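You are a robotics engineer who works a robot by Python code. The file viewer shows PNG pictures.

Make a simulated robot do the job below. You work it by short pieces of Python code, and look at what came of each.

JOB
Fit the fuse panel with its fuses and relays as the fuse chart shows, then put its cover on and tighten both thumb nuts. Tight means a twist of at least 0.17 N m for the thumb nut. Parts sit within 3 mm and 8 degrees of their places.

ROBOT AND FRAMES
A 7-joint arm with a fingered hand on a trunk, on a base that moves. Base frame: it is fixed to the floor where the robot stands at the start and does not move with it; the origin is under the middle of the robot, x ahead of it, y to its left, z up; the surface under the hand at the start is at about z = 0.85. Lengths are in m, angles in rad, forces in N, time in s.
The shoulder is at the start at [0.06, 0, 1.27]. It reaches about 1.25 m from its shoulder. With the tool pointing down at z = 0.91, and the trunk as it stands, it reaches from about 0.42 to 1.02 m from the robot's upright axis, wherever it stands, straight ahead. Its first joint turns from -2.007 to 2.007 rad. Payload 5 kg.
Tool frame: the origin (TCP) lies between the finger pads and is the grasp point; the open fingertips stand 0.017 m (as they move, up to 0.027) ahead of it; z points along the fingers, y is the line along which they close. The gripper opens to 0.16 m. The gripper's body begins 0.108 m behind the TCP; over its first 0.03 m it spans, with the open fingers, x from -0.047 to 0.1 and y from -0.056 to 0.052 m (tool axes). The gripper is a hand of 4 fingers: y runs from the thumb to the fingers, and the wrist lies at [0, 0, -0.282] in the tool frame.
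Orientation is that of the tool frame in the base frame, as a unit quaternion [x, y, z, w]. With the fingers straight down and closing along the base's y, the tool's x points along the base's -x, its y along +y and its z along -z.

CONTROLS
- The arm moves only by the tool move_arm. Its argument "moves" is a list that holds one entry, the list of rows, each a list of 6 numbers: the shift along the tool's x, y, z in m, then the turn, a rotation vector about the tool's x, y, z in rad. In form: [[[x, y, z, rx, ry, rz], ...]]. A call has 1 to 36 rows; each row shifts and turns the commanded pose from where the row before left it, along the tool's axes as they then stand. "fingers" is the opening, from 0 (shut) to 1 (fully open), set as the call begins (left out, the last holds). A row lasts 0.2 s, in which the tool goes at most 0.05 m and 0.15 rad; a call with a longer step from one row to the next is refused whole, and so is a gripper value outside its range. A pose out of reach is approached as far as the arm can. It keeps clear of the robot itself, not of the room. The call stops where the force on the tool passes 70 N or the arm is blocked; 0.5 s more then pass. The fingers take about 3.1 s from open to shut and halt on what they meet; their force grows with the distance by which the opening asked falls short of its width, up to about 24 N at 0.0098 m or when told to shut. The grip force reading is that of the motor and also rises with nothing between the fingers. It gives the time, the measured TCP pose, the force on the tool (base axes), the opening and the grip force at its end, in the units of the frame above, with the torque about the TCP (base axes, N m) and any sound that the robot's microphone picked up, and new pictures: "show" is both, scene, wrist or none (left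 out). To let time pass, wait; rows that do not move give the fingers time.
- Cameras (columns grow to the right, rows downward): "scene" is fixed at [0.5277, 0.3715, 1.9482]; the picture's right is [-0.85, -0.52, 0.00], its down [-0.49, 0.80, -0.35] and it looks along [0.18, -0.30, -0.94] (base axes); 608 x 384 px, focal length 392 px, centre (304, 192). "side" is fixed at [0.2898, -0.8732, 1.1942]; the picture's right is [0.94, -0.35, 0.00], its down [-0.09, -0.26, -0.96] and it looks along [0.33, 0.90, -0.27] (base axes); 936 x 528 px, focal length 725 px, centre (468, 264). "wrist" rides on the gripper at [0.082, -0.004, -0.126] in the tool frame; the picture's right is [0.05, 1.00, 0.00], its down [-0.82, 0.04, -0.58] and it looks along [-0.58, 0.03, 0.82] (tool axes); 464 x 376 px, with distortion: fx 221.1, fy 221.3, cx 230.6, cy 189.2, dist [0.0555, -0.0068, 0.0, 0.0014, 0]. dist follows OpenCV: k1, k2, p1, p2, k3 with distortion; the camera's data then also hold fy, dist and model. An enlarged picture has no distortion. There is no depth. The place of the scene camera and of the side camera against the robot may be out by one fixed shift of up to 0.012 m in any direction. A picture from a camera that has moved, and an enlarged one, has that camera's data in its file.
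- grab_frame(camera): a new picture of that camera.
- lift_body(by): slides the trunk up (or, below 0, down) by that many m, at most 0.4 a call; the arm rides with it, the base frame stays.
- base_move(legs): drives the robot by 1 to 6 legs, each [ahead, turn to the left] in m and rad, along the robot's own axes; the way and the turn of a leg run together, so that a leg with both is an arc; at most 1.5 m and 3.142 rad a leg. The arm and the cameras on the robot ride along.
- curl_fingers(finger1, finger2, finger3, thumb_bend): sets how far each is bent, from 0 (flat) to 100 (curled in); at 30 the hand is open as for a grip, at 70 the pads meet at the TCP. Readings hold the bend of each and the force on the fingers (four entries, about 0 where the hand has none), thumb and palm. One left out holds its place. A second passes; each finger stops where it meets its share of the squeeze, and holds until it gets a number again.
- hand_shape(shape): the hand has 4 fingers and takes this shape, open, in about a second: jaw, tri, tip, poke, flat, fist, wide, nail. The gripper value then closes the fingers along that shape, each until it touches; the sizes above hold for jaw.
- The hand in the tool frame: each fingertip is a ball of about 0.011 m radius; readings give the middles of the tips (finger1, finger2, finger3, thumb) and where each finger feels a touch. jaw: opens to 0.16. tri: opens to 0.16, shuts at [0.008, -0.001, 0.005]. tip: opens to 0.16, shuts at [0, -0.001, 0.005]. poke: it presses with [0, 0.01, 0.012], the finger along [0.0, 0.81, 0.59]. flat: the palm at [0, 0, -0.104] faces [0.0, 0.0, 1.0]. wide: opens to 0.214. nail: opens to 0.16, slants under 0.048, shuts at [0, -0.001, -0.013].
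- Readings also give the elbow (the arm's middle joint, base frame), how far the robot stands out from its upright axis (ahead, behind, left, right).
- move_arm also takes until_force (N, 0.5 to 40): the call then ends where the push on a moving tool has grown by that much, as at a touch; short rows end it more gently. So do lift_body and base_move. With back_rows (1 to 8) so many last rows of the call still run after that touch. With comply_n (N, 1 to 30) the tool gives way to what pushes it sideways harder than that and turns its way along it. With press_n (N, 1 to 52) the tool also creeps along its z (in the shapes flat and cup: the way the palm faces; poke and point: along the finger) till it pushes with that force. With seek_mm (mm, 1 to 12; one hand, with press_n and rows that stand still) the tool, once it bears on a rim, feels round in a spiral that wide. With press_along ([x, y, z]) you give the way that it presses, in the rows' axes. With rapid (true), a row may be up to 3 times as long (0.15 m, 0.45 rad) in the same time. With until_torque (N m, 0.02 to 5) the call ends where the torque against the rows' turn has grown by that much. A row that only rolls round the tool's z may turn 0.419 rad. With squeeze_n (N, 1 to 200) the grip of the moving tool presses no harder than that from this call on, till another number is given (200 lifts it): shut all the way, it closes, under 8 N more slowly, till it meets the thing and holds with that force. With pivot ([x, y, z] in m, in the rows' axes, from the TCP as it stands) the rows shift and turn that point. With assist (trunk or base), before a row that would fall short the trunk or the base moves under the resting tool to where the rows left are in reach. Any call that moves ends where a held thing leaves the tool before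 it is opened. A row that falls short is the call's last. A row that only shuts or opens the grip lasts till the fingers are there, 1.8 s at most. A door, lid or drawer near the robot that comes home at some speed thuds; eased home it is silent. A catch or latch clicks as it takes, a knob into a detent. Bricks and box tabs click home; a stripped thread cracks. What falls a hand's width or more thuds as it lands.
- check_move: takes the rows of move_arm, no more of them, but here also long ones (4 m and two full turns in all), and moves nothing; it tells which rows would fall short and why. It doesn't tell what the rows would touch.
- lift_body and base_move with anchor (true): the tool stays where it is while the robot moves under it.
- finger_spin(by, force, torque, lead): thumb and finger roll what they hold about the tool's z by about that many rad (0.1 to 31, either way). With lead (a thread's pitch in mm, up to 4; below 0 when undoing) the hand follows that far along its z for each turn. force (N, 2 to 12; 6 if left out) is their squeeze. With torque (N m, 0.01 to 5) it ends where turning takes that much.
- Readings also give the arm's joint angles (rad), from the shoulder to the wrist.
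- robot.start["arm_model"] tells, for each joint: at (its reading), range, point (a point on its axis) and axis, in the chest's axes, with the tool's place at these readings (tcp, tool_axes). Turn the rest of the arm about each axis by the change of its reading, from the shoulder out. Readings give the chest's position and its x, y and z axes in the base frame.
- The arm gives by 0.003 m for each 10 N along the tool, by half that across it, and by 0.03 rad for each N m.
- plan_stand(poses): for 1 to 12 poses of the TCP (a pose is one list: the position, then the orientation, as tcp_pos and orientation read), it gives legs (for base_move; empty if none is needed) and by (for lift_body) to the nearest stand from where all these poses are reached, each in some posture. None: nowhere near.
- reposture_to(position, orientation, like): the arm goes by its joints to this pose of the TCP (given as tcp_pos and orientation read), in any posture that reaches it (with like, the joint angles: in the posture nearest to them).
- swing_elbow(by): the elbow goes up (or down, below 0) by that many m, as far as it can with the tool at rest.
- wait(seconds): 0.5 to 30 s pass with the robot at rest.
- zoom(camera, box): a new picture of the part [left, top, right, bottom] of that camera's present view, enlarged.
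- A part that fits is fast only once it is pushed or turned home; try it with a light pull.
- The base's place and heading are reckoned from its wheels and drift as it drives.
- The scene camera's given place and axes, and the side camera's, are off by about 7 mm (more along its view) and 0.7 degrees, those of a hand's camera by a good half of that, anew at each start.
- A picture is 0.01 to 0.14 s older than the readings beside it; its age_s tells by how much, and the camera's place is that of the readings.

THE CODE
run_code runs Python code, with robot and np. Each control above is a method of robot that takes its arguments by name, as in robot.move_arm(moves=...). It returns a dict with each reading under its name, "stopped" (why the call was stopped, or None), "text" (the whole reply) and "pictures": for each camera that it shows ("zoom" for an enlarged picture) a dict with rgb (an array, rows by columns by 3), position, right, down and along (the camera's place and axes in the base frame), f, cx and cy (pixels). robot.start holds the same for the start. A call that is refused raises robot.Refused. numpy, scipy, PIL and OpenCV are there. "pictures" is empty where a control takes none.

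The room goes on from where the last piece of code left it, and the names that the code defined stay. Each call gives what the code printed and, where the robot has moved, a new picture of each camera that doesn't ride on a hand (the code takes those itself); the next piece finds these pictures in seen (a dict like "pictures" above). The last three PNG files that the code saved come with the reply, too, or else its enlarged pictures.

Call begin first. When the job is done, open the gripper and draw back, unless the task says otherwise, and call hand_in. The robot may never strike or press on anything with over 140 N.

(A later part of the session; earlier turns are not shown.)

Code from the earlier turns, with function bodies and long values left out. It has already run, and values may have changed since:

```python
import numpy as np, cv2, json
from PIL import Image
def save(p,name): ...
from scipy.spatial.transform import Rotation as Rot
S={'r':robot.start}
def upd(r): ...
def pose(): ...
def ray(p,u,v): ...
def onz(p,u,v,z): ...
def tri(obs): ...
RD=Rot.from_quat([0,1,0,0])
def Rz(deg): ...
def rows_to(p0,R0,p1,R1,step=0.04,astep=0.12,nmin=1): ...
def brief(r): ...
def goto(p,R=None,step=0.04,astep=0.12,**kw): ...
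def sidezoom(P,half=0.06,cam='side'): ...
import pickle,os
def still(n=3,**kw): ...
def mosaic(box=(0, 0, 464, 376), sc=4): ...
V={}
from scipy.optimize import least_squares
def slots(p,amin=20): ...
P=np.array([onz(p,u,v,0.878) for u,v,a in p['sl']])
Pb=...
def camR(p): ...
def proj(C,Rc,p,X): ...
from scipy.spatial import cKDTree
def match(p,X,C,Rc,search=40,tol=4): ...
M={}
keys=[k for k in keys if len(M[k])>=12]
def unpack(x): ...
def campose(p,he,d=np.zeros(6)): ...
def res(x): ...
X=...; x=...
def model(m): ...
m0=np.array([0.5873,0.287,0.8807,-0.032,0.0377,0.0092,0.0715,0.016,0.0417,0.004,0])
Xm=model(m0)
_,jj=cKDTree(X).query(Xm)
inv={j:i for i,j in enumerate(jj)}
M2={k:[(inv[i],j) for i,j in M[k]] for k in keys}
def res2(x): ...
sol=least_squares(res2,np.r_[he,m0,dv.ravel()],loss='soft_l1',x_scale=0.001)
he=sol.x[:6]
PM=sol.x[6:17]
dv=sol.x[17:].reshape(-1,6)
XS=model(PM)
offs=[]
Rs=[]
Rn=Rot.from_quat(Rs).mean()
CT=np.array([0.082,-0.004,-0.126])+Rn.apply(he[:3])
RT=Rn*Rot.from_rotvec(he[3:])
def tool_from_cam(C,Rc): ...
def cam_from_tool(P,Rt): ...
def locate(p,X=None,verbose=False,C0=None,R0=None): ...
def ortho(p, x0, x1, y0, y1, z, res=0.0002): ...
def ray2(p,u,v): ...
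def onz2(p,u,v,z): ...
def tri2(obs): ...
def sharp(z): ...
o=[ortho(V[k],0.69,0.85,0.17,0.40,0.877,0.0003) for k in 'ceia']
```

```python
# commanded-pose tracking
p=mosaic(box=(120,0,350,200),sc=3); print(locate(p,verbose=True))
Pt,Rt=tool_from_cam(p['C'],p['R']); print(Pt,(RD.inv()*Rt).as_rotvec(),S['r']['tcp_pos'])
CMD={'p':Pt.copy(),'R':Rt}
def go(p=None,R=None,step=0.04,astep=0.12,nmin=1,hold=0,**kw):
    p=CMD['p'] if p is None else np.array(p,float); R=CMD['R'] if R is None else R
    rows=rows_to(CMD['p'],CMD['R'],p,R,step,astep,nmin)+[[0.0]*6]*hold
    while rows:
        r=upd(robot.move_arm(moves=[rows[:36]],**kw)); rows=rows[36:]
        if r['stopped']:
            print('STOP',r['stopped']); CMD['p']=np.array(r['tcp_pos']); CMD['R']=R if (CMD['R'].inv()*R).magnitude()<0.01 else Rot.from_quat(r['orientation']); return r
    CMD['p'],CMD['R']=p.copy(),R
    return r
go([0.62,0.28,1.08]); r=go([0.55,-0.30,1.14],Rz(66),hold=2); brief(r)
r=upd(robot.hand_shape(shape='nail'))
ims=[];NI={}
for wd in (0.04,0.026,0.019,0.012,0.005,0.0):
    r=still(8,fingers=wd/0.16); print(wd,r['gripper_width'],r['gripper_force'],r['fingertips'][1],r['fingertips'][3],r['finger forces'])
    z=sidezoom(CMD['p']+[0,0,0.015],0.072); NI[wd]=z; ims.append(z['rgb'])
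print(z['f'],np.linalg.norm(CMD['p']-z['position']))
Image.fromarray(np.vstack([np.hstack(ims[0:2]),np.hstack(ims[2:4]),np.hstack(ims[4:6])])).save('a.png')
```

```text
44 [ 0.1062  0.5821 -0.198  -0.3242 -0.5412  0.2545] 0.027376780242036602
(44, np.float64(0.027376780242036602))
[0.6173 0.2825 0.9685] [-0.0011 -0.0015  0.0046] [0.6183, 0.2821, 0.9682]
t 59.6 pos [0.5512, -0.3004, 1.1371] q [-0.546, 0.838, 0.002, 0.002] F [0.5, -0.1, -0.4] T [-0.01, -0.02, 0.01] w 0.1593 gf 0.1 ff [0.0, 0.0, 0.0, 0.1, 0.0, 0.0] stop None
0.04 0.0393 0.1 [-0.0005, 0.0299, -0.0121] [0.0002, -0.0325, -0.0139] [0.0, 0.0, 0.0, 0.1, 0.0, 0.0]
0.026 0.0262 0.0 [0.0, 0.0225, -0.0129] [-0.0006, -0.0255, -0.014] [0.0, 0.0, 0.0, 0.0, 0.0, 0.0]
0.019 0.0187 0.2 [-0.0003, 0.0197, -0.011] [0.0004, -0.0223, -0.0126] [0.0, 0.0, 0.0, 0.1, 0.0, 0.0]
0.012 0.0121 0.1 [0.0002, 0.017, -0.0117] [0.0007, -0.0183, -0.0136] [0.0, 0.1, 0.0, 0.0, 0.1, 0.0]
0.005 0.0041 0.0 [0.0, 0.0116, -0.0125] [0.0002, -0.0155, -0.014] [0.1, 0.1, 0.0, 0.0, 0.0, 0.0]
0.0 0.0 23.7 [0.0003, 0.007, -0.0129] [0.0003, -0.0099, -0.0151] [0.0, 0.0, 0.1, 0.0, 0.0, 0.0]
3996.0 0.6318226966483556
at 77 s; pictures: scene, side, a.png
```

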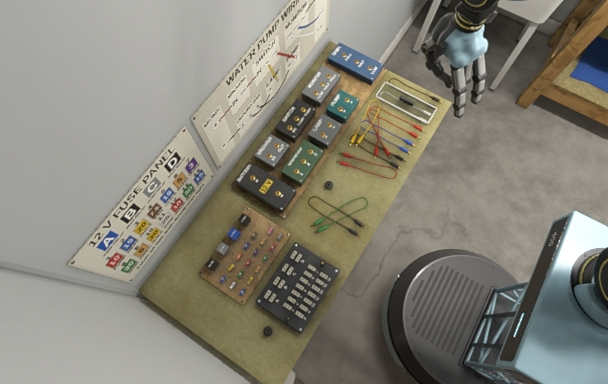

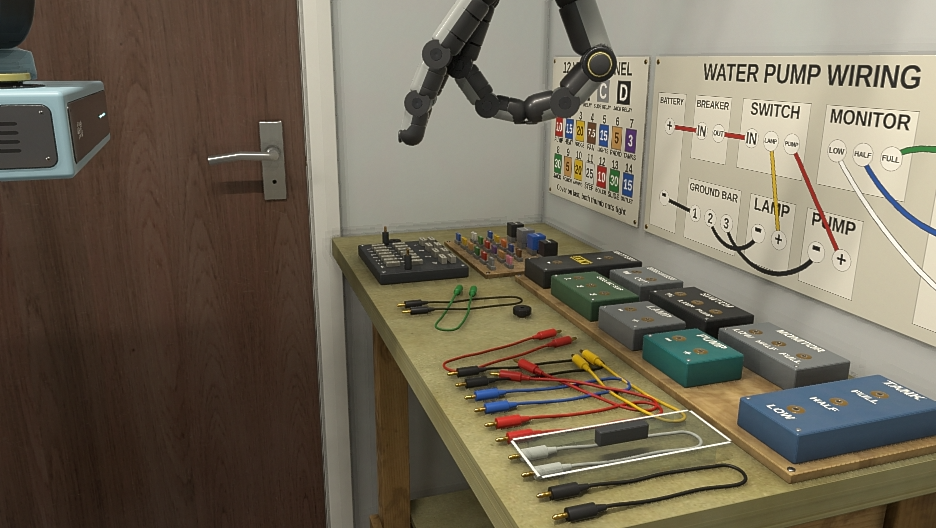

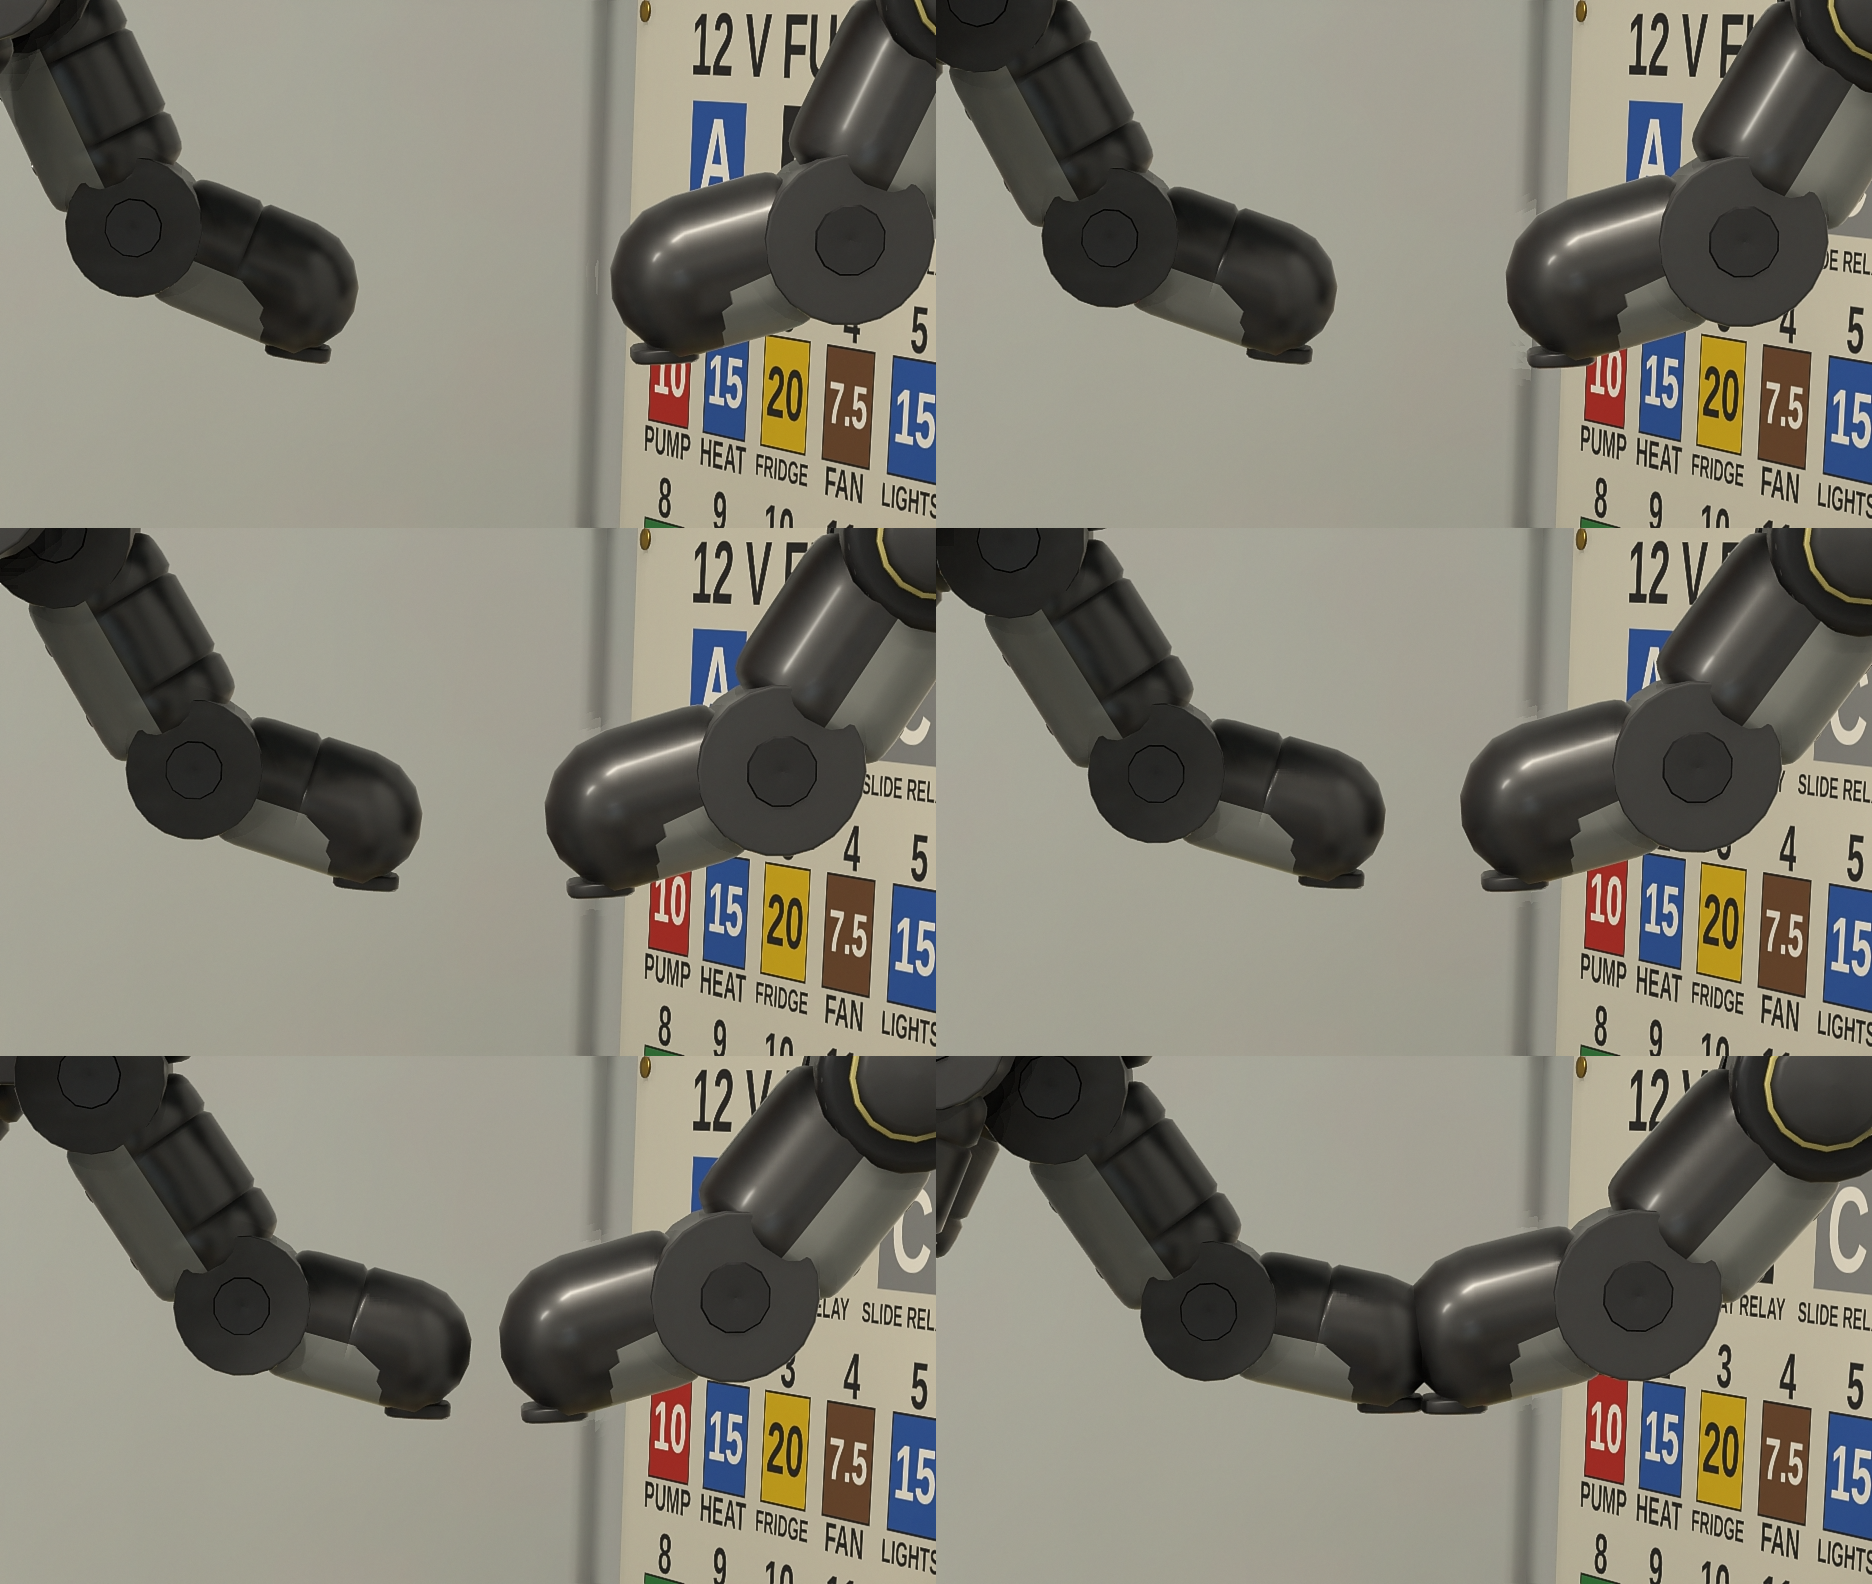

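```python
print('wall',onz2(V['d'],1142,610,0.852),onz2(V['d'],1250,452,0.852),onz2(V['e'],600,763,0.852),onz2(V['e'],900,775,0.852),onz2(V['f'],500,763,0.852))
print('back wall',onz2(V['d'],600,664,0.852))
TH=np.degrees(PM[3]); RP=Rot.from_euler('z',PM[3])
r=still(6,fingers=0.018/0.16)
go([0.62,0.0,1.08],Rz(30)); r=go([0.72,0.27,1.0],Rz(TH)); r=go([0.7284,0.2699,0.93],hold=2); brief(r)
p=mosaic(box=(20,0,444,280),sc=3); print(locate(p,verbose=True)); V['j']=p
Pt,Rt=tool_from_cam(p['C'],p['R']); print(Pt-CMD['p'],(CMD['R'].inv()*Rt).as_rotvec())
save(p,'a.png')
p=mosaic(box=(160,110,300,230),sc=6); save(p,'b.png')
save(sidezoom([0.76,0.27,0.89],0.10),'c.png')
```

```text
wall [0.9331 0.5268 0.852 ] [0.8498 0.5301 0.852 ] [0.7633 0.5301 0.852 ] [0.5902 0.5329 0.852 ] [0.6786 0.5359 0.852 ]
back wall [0.9791 0.2669 0.852 ]
t 84.1 pos [0.7289, 0.2701, 0.9275] q [0.014, 1.0, -0.001, -0.001] F [-0.9, -0.7, -0.1] T [-0.01, -0.02, 0.02] w 0.0187 gf 0.0 ff [0.1, 0.0, 0.0, 0.0, 0.1, 0.0] stop None
16 [-1.3239  0.3272 -0.92   -0.903   0.2213 -0.3991] 0.03966131282709995
(16, np.float64(0.03966131282709995))
[ 0.0001  0.0009 -0.0014] [ 0.0012  0.004  -0.0048]
at 84 s; pictures: scene, side, a.png, b.png, c.png
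```

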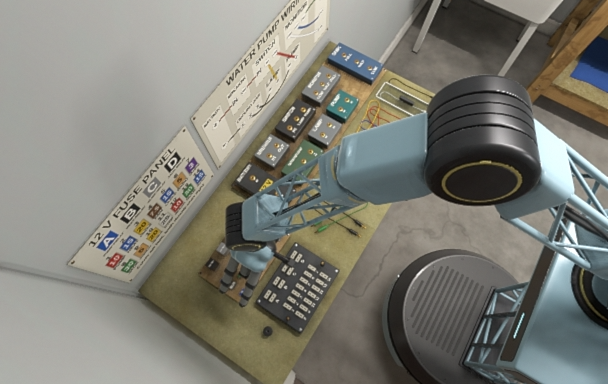

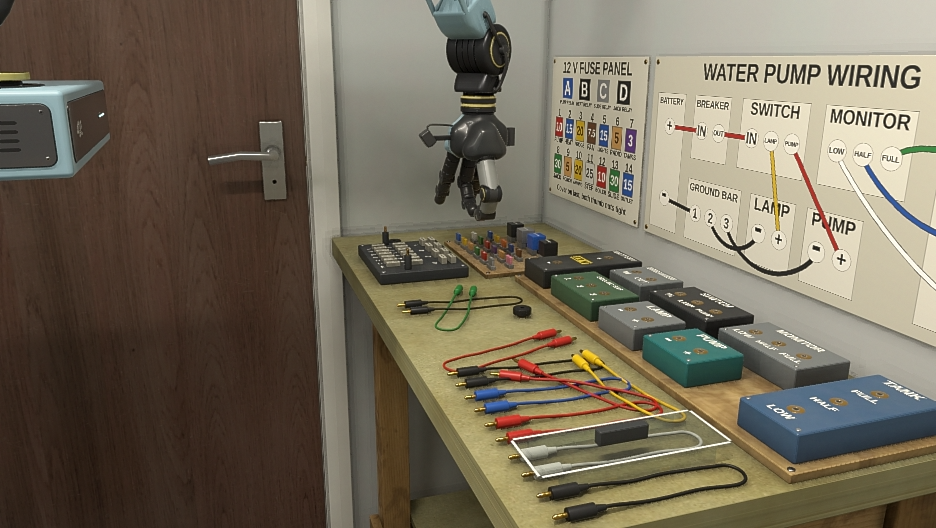

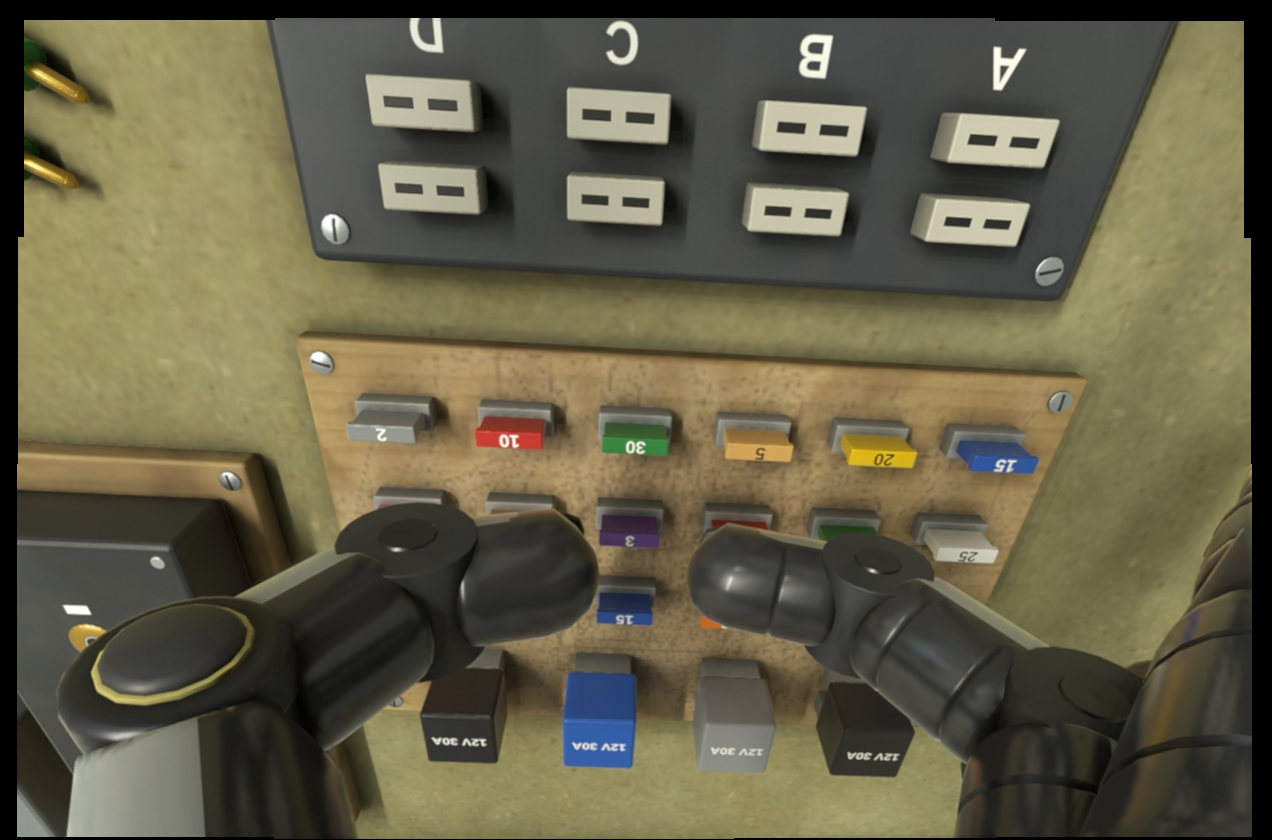

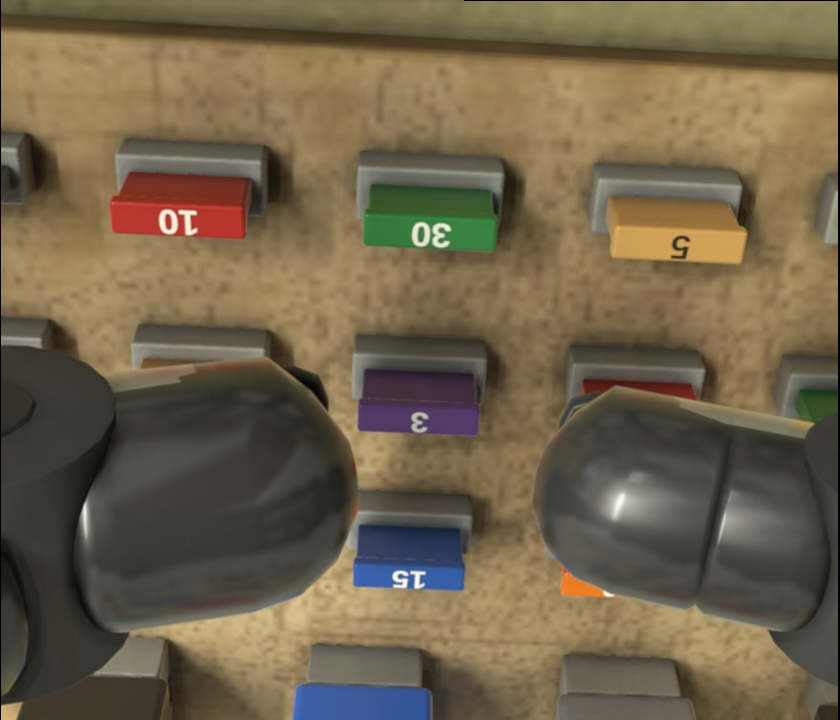

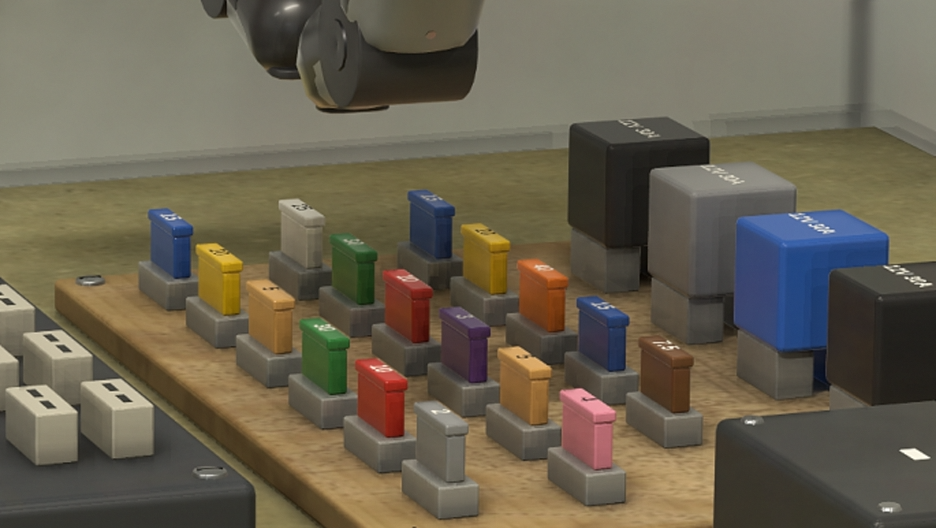

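```python
SOCK={i+1:XS[2*i:2*i+2].mean(0) for i in range(14)}
for n,c in zip('ABCD',range(4)): SOCK[n]=XS[28+4*c:32+4*c].mean(0)
print(SOCK)
def wz(box):
    p=robot.zoom(camera='wrist',box=[float(b) for b in box])['pictures']['zoom']
    p=dict(p); p['rgb']=np.asarray(p['rgb'])
    return p
def where(verbose=False,box=(130,10,340,180),sc=3):
    p=mosaic(box=box,sc=sc); n,e=locate(p,verbose=verbose); Pt,Rt=tool_from_cam(p['C'],p['R']); p['P']=Pt;p['Rt']=Rt;p['n']=n;p['e']=e
    return p
go([0.72,0.27,0.97]); go([0.62,0.28,0.97],Rz(90+TH)); r=go(SOCK[4]+[0,0,0.035],hold=2); brief(r)
for d in [(0,0,0),(0.3,0,0),(0.3,0,0),(-0.3,0,0),(-0.3,0,0),(0,0.3,0),(0,0.3,0),(0,-0.3,0),(0,-0.3,0),(0,0,-5),(0,0,-5),(0,0,5)]:
    r=go(CMD['p']+np.array(d)/1000,hold=2); p=where()
    print(d,p['n'],round(p['e'],3),(p['P']-SOCK[4])*1000,(p['P']-CMD['p'])*1000,(CMD['R'].inv()*p['Rt']).as_rotvec()*1000)
save(mosaic(box=(60,0,400,250),sc=3),'a.png')
```

```text
{1: array([0.6079, 0.3467, 0.8793]), 2: array([0.6072, 0.3267, 0.8793]), 3: array([0.6066, 0.3067, 0.8793]), 4: array([0.6059, 0.2867, 0.8793]), 5: array([0.6053, 0.2668, 0.8793]), 6: array([0.6046, 0.2468, 0.8793]), 7: array([0.604 , 0.2268, 0.8793]), 8: array([0.5699, 0.348 , 0.8793]), 9: array([0.5693, 0.328 , 0.8793]), 10: array([0.5686, 0.308 , 0.8793]), 11: array([0.5679, 0.288 , 0.8793]), 12: array([0.5673, 0.268 , 0.8793]), 13: array([0.5666, 0.248 , 0.8793]), 14: array([0.566 , 0.228 , 0.8793]), 'A': array([0.661 , 0.348 , 0.8833]), 'B': array([0.6596, 0.306 , 0.8833]), 'C': array([0.6582, 0.264 , 0.8833]), 'D': array([0.6569, 0.222 , 0.8833])}
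t 89.2 pos [0.6093, 0.2825, 0.9142] q [-0.697, 0.717, 0.002, 0.0] F [0.0, 0.1, 0.4] T [0.01, 0.02, -0.03] w 0.0187 gf 0.1 ff [0.0, 0.1, 0.1, 0.0, 0.0, 0.0] stop None
(0, 0, 0) 24 0.032 [ 2.2726 -1.7004 35.103 ] [ 2.2726 -1.7004  0.103 ] [-1.858  -4.7165 -2.0805]
(0.3, 0, 0) 25 0.028 [ 1.8439 -0.5751 34.8873] [ 1.5439 -0.5751 -0.1127] [-2.0326 -4.0159 -2.1432]
(0.3, 0, 0) 25 0.036 [ 1.8689 -0.6567 34.8921] [ 1.2689 -0.6567 -0.1079] [-1.8819 -4.1171 -2.1096]
(-0.3, 0, 0) 26 0.031 [ 1.4032  0.4631 34.7135] [ 1.1032  0.4631 -0.2865] [-1.6203 -3.9305 -2.1749]
(-0.3, 0, 0) 26 0.037 [ 1.4536  0.3466 34.7502] [ 1.4536  0.3466 -0.2498] [-1.8032 -4.0876 -2.1268]
(0, 0.3, 0) 26 0.026 [ 0.733  -0.0255 35.5664] [ 0.733  -0.3255  0.5664] [-2.4221 -3.7671 -2.1351]
(0, 0.3, 0) 26 0.03 [ 0.9081  0.2282 35.3309] [ 0.9081 -0.3718  0.3309] [-2.0226 -3.8517 -2.1136]
(0, -0.3, 0) 25 0.031 [ 0.8349 -0.9197 35.0137] [ 0.8349 -1.2197  0.0137] [-1.7846 -4.4229 -2.0822]
(0, -0.3, 0) 25 0.03 [ 0.8704 -0.788  34.8394] [ 0.8704 -0.788  -0.1606] [-1.862  -4.1393 -2.1601]
(0, 0, -5) 24 0.027 [ 0.0483 -1.03   29.9518] [ 0.0483 -1.03   -0.0482] [-2.0265 -4.4892 -2.0385]
(0, 0, -5) 24 0.032 [ 1.1159 -0.2939 24.4573] [ 1.1159 -0.2939 -0.5427] [-2.5695 -4.2963 -1.8637]
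(0, 0, 5) 24 0.025 [-0.285  -1.0462 29.2398] [-0.285  -1.0462 -0.7602] [-1.9765 -4.478  -2.2559]
at 98 s; pictures: scene, side, a.png
```

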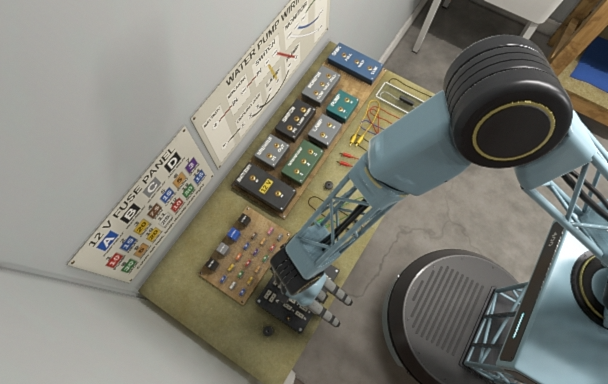

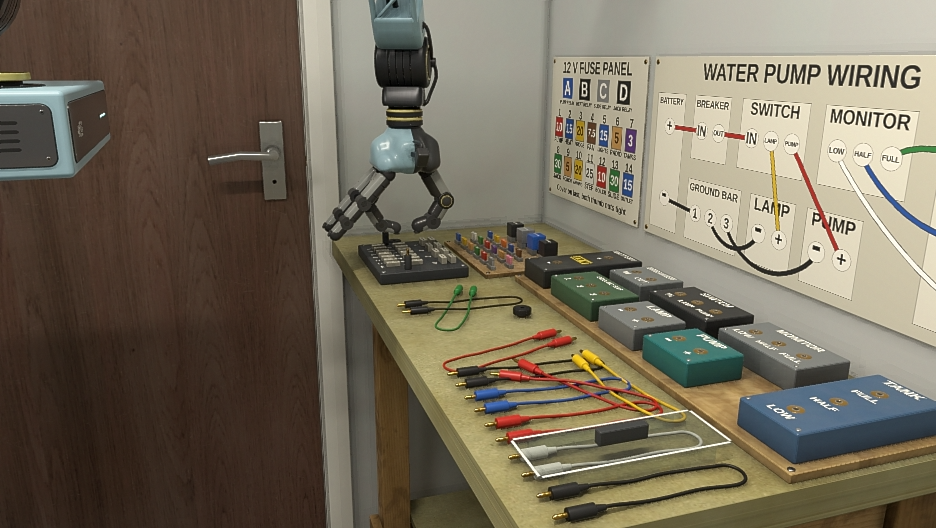

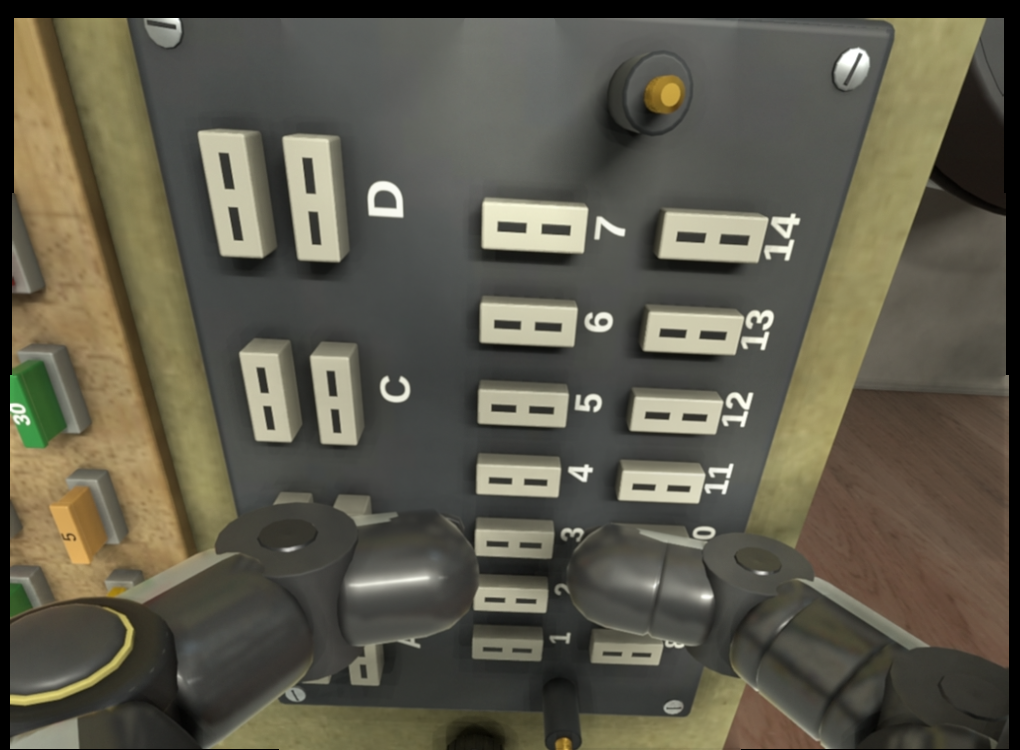

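```python
def where1(box=(135,10,335,172)):
    p=wz(box); n,e=locate(p); Pt,Rt=tool_from_cam(p['C'],p['R']); p['P']=Pt;p['Rt']=Rt;p['n']=n;p['e']=e
    return p
def trial(d,hold=0,**kw):
    r=go(CMD['p']+np.array(d)/1000,hold=hold,**kw); p=where1()
    print(d,hold,r['t'],p['n'],'cmd',((CMD['p']-SOCK[4])*1000).round(2),'vis-cmd',((p['P']-CMD['p'])*1000).round(2),'read-vis',((r['tcp_pos']-p['P'])*1000).round(2),r['chest position'],r['joint angles'])
for d in [(0,0,0)]*3+[(0.1,0,0)]*8+[(0,0,-0.5)]*6+[(0,0,0)]*2: trial(d)
r=upd(robot.wait(seconds=3)); trial((0,0,0))
for d in [(0,0,2),(0,0,-2)]*3: trial(d,hold=5)
```

```text
(0, 0, 0) 0 97.9 22 cmd [ 0.  0. 30.] vis-cmd [-0.4  -1.06 -0.6 ] read-vis [-1.82 -2.18 -0.82] [-0.0, -0.001, 1.2706] [-0.07, 0.869, 0.52, 1.925, -0.787, 0.559, -1.983]
(0, 0, 0) 0 98.2 22 cmd [ 0.  0. 30.] vis-cmd [-0.42 -1.09 -0.64] read-vis [-1.91 -2.25 -0.77] [-0.0001, -0.001, 1.2706] [-0.07, 0.871, 0.52, 1.925, -0.787, 0.559, -1.983]
(0, 0, 0) 0 98.5 22 cmd [ 0.  0. 30.] vis-cmd [-0.45 -1.09 -0.64] read-vis [-1.88 -2.25 -0.77] [-0.0001, -0.001, 1.2706] [-0.07, 0.871, 0.52, 1.925, -0.787, 0.559, -1.983]
(0.1, 0, 0) 0 99.0 23 cmd [ 0.1  0.  30. ] vis-cmd [ 0.49 -0.39 -0.81] read-vis [-0.01 -2.15 -1.4 ] [-0.0, -0.001, 1.2706] [-0.072, 0.873, 0.52, 1.922, -0.785, 0.562, -1.984]
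(0.1, 0, 0) 0 99.3 23 cmd [ 0.2  0.  30. ] vis-cmd [ 0.26 -0.34 -0.81] read-vis [-0.09 -2.2  -1.3 ] [-0.0001, -0.001, 1.2706] [-0.072, 0.873, 0.52, 1.922, -0.785, 0.562, -1.984]
(0.1, 0, 0) 0 99.7 23 cmd [ 0.3  0.  30. ] vis-cmd [ 0.34 -0.11 -0.  ] read-vis [-0.27 -2.23 -1.11] [-0.0001, -0.001, 1.2706] [-0.07, 0.871, 0.522, 1.922, -0.785, 0.562, -1.984]
(0.1, 0, 0) 0 100.0 23 cmd [ 0.4  0.  30. ] vis-cmd [ 0.3  -0.16  0.  ] read-vis [-0.32 -2.19 -1.22] [-0.0001, -0.001, 1.2706] [-0.07, 0.871, 0.522, 1.922, -0.785, 0.562, -1.984]
(0.1, 0, 0) 0 100.3 23 cmd [ 0.5  0.  30. ] vis-cmd [ 0.18 -0.15 -0.06] read-vis [-0.31 -2.19 -1.15] [-0.0001, -0.001, 1.2706] [-0.07, 0.871, 0.522, 1.922, -0.785, 0.562, -1.984]
(0.1, 0, 0) 0 100.6 23 cmd [ 0.6  0.  30. ] vis-cmd [ 0.06 -0.15 -0.08] read-vis [-0.29 -2.19 -1.13] [-0.0001, -0.001, 1.2706] [-0.07, 0.871, 0.522, 1.922, -0.785, 0.562, -1.984]
(0.1, 0, 0) 0 100.9 23 cmd [ 0.7  0.  30. ] vis-cmd [-0.06 -0.16 -0.08] read-vis [-0.26 -2.28 -1.13] [-0.0001, -0.001, 1.2706] [-0.07, 0.871, 0.522, 1.922, -0.785, 0.562, -1.984]
(0.1, 0, 0) 0 101.3 23 cmd [ 0.8  0.  30. ] vis-cmd [-0.06 -0.05 -0.12] read-vis [-0.26 -2.19 -1.19] [-0.0001, -0.001, 1.2706] [-0.07, 0.871, 0.522, 1.922, -0.785, 0.562, -1.984]
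(0, 0, -0.5) 0 101.6 23 cmd [ 0.8  0.  29.5] vis-cmd [-0.05  0.01  0.27] read-vis [-0.28 -2.26 -1.18] [-0.0001, -0.001, 1.2706] [-0.072, 0.871, 0.522, 1.922, -0.785, 0.562, -1.984]
(0, 0, -0.5) 0 101.9 23 cmd [ 0.8  0.  29. ] vis-cmd [0.01 0.13 0.67] read-vis [-0.24 -2.27 -1.18] [-0.0001, -0.001, 1.2706] [-0.072, 0.871, 0.522, 1.922, -0.785, 0.562, -1.984]
(0, 0, -0.5) 0 102.6 23 cmd [ 0.8  0.  28.5] vis-cmd [ 0.09 -0.57 -0.01] read-vis [ 0.79 -1.67 -0.5 ] [-0.0001, -0.001, 1.2706] [-0.072, 0.873, 0.52, 1.922, -0.785, 0.56, -1.984]
(0, 0, -0.5) 0 102.8 23 cmd [ 0.8  0.  28. ] vis-cmd [ 0.07 -0.18  0.68] read-vis [ 0.8  -1.96 -0.7 ] [-0.0, -0.001, 1.2706] [-0.072, 0.873, 0.52, 1.922, -0.785, 0.562, -1.984]
(0, 0, -0.5) 0 103.5 22 cmd [ 0.8  0.  27.5] vis-cmd [-0.34 -0.3   0.22] read-vis [-0.08 -1.34 -0.33] [-0.0001, -0.001, 1.2706] [-0.072, 0.874, 0.518, 1.922, -0.787, 0.56, -1.983]
(0, 0, -0.5) 0 103.7 22 cmd [ 0.8  0.  27. ] vis-cmd [-0.16 -0.24  0.91] read-vis [-0.17 -1.4  -0.42] [-0.0001, -0.001, 1.2706] [-0.072, 0.874, 0.518, 1.922, -0.787, 0.56, -1.983]
(0, 0, 0) 0 104.0 22 cmd [ 0.8  0.  27. ] vis-cmd [-0.12 -0.26  0.94] read-vis [-0.2  -1.48 -0.45] [-0.0001, -0.001, 1.2706] [-0.072, 0.874, 0.518, 1.922, -0.787, 0.56, -1.983]
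(0, 0, 0) 0 104.3 22 cmd [ 0.8  0.  27. ] vis-cmd [-0.15 -0.28  0.92] read-vis [-0.17 -1.46 -0.43] [-0.0001, -0.001, 1.2706] [-0.072, 0.874, 0.518, 1.922, -0.787, 0.56, -1.983]
(0, 0, 0) 0 107.6 22 cmd [ 0.8  0.  27. ] vis-cmd [-0.17 -0.25  0.92] read-vis [-0.16 -1.49 -0.43] [-0.0001, -0.001, 1.2706] [-0.072, 0.874, 0.518, 1.922, -0.787, 0.56, -1.983]
(0, 0, 2) 5 108.9 23 cmd [ 0.8  0.  29. ] vis-cmd [-0.02  0.03  1.13] read-vis [-1.5  -1.97 -1.44] [-0.0001, -0.001, 1.2706] [-0.07, 0.871, 0.522, 1.922, -0.785, 0.564, -1.984]
(0, 0, -2) 5 110.2 23 cmd [ 0.8  0.  27. ] vis-cmd [0.13 0.19 1.94] read-vis [-0.05 -0.93 -0.46] [-0.0001, -0.001, 1.2706] [-0.072, 0.873, 0.52, 1.92, -0.785, 0.562, -1.983]
(0, 0, 2) 5 111.5 23 cmd [ 0.8  0.  29. ] vis-cmd [ 0.72 -0.48  0.77] read-vis [ 0.85 -1.96 -0.98] [-0.0001, -0.001, 1.2706] [-0.07, 0.873, 0.522, 1.92, -0.785, 0.564, -1.986]
(0, 0, -2) 5 112.8 23 cmd [ 0.8  0.  27. ] vis-cmd [ 0.84 -0.3   0.58] read-vis [-0.07 -1.84 -0.39] [-0.0001, -0.001, 1.2706] [-0.072, 0.876, 0.52, 1.92, -0.787, 0.56, -1.984]
(0, 0, 2) 5 114.1 23 cmd [ 0.8  0.  29. ] vis-cmd [ 0.94 -0.15  0.42] read-vis [-0.06 -0.9  -1.43] [-0.0001, -0.001, 1.2706] [-0.07, 0.873, 0.522, 1.92, -0.785, 0.564, -1.986]
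(0, 0, -2) 5 115.4 22 cmd [ 0.8  0.  27. ] vis-cmd [-0.66  0.14  0.61] read-vis [ 0.44 -1.28 -0.52] [-0.0001, -0.001, 1.2706] [-0.073, 0.874, 0.518, 1.922, -0.787, 0.559, -1.981]
at 115 s; pictures: scene, side, 348_zoom.png, 350_zoom.png, 352_zoom.png
```

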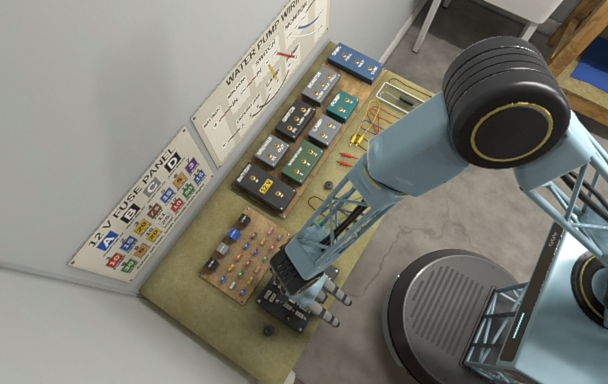

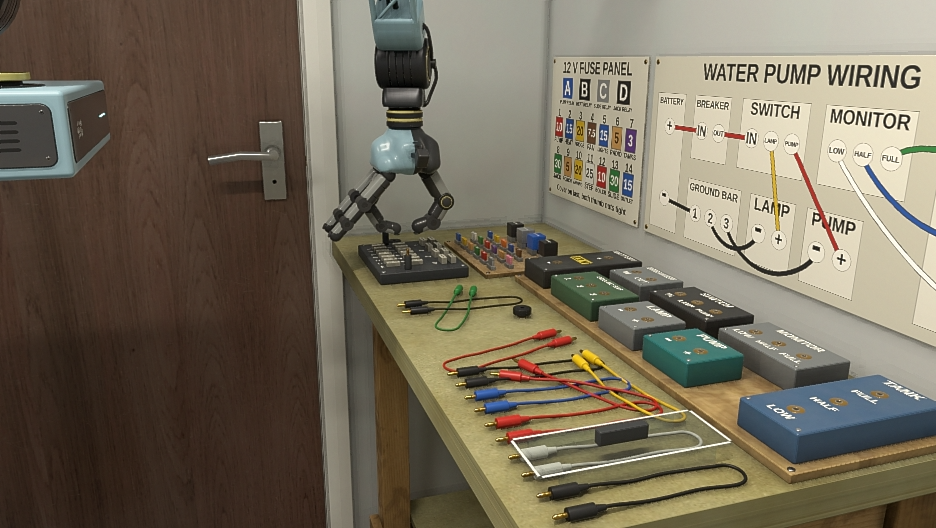

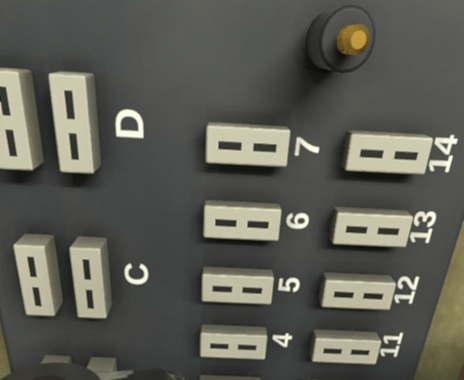

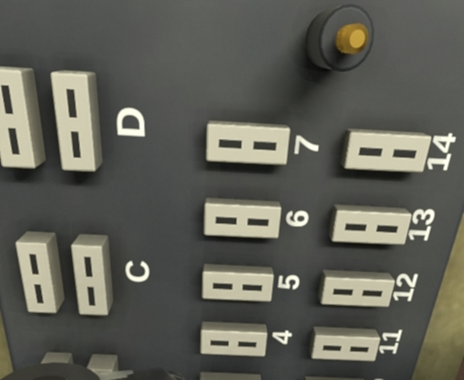

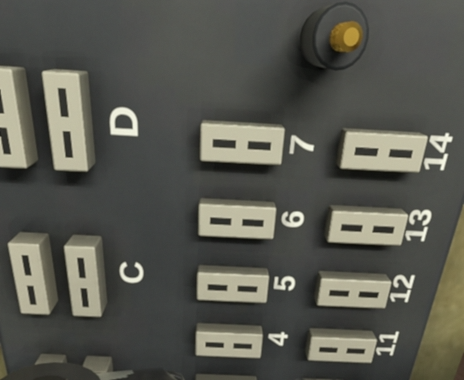

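```python
import glob
def clean():
    for f in glob.glob('*_zoom.png'):
        try: os.remove(f)
        except: pass
r=still(6,fingers=0.004/0.16)
r=go(SOCK[4]+[0,0,0.007],step=0.01,hold=2)
def fz(n=4):
    r=still(n); return np.array(r.get('mean force',r['ft_force']))
F0=fz(6); print(F0)
for i in range(12):
    r=go(CMD['p']+[0,0,-0.001],hold=1); F=fz(4)-F0; p=where1()
    print(((CMD['p']-SOCK[4])*1000).round(2),((p['P']-SOCK[4])*1000).round(2),F.round(2),S['r']['finger forces'],S['r']['fingertips'][1],S['r']['fingertips'][3])
    if F[2]>3: break
save(sidezoom(SOCK[4]+[0,0,0.01],0.06),'b.png')
save(mosaic(box=(160,110,300,230),sc=6),'a.png')
r=go(SOCK[4]+[0,0,0.03],step=0.01)
```

```text
[-0.08 -0.19  0.23]
[0. 0. 6.] [-0.27 -0.66  6.07] [ 0.06 -0.08 -0.36] [0.0, 0.0, 0.0, 0.0, 0.1, 0.1] [0.0002, 0.0123, -0.0128] [0.0003, -0.0156, -0.0135]
[0. 0. 5.] [-0.16 -0.51  4.93] [ 0.09  0.12 -0.22] [0.0, 0.0, 0.0, 0.0, 0.0, 0.0] [0.0002, 0.0123, -0.0128] [0.0003, -0.0156, -0.0135]
[0. 0. 4.] [-0.57  0.46  4.68] [-0.15  0.31 -0.36] [0.0, 0.0, 0.1, 0.1, 0.1, 0.1] [0.0002, 0.0123, -0.0128] [0.0003, -0.0156, -0.0135]
[0. 0. 3.] [ 0.06 -0.23  3.52] [-0.01  0.29 -0.11] [0.1, 0.0, 0.1, 0.0, 0.0, 0.0] [0.0002, 0.0123, -0.0128] [0.0003, -0.0156, -0.0135]
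[0. 0. 2.] [0.27 0.1  3.07] [ 0.15  0.26 -0.34] [0.1, 0.0, 0.0, 0.0, 0.0, 0.0] [0.0002, 0.0123, -0.0128] [0.0003, -0.0156, -0.0135]
[0. 0. 1.] [0.38 0.25 1.25] [ 0.    0.39 -0.07] [0.1, 0.0, 0.0, 0.0, 0.0, 0.1] [0.0002, 0.0123, -0.0128] [0.0003, -0.0156, -0.0135]
[0. 0. 0.] [0.48 0.39 0.08] [ 0.05  0.18 -0.37] [0.1, 0.0, 0.0, 0.1, 0.1, 0.0] [0.0002, 0.0123, -0.0128] [0.0003, -0.0156, -0.0135]
[ 0.  0. -1.] [-0.28  0.01 -0.12] [ 0.29  0.01 -0.27] [0.0, 0.0, 0.0, 0.0, 0.0, 0.0] [0.0002, 0.0123, -0.0128] [0.0003, -0.0156, -0.0135]
[ 0.  0. -2.] [-0.17  0.13 -1.32] [ 0.08  0.39 -0.2 ] [0.0, 0.0, 0.0, 0.1, 0.0, 0.0] [0.0002, 0.0123, -0.0128] [0.0003, -0.0156, -0.0135]
[ 0.  0. -3.] [ 0.44 -0.56 -1.51] [ 0.03 -0.09 -0.15] [0.0, 0.0, 0.0, 0.0, 0.0, 0.0] [0.0002, 0.0123, -0.0128] [0.0003, -0.0156, -0.0135]
[ 0.  0. -4.] [ 0.56 -0.4  -3.1 ] [0.07 0.39 0.56] [0.0, 0.5, 0.0, 0.0, 0.0, 0.1] [0.0002, 0.0123, -0.0128] [0.0003, -0.0156, -0.0135]
[ 0.  0. -5.] [ 0.15  0.41 -3.47] [ 0.13 -0.48  2.42] [0.0, 1.3, 0.1, 0.1, 1.3, 0.0] [0.0004, 0.012, -0.0125] [-0.0002, -0.0138, -0.0143]
at 138 s; pictures: scene, side, b.png, a.png
```

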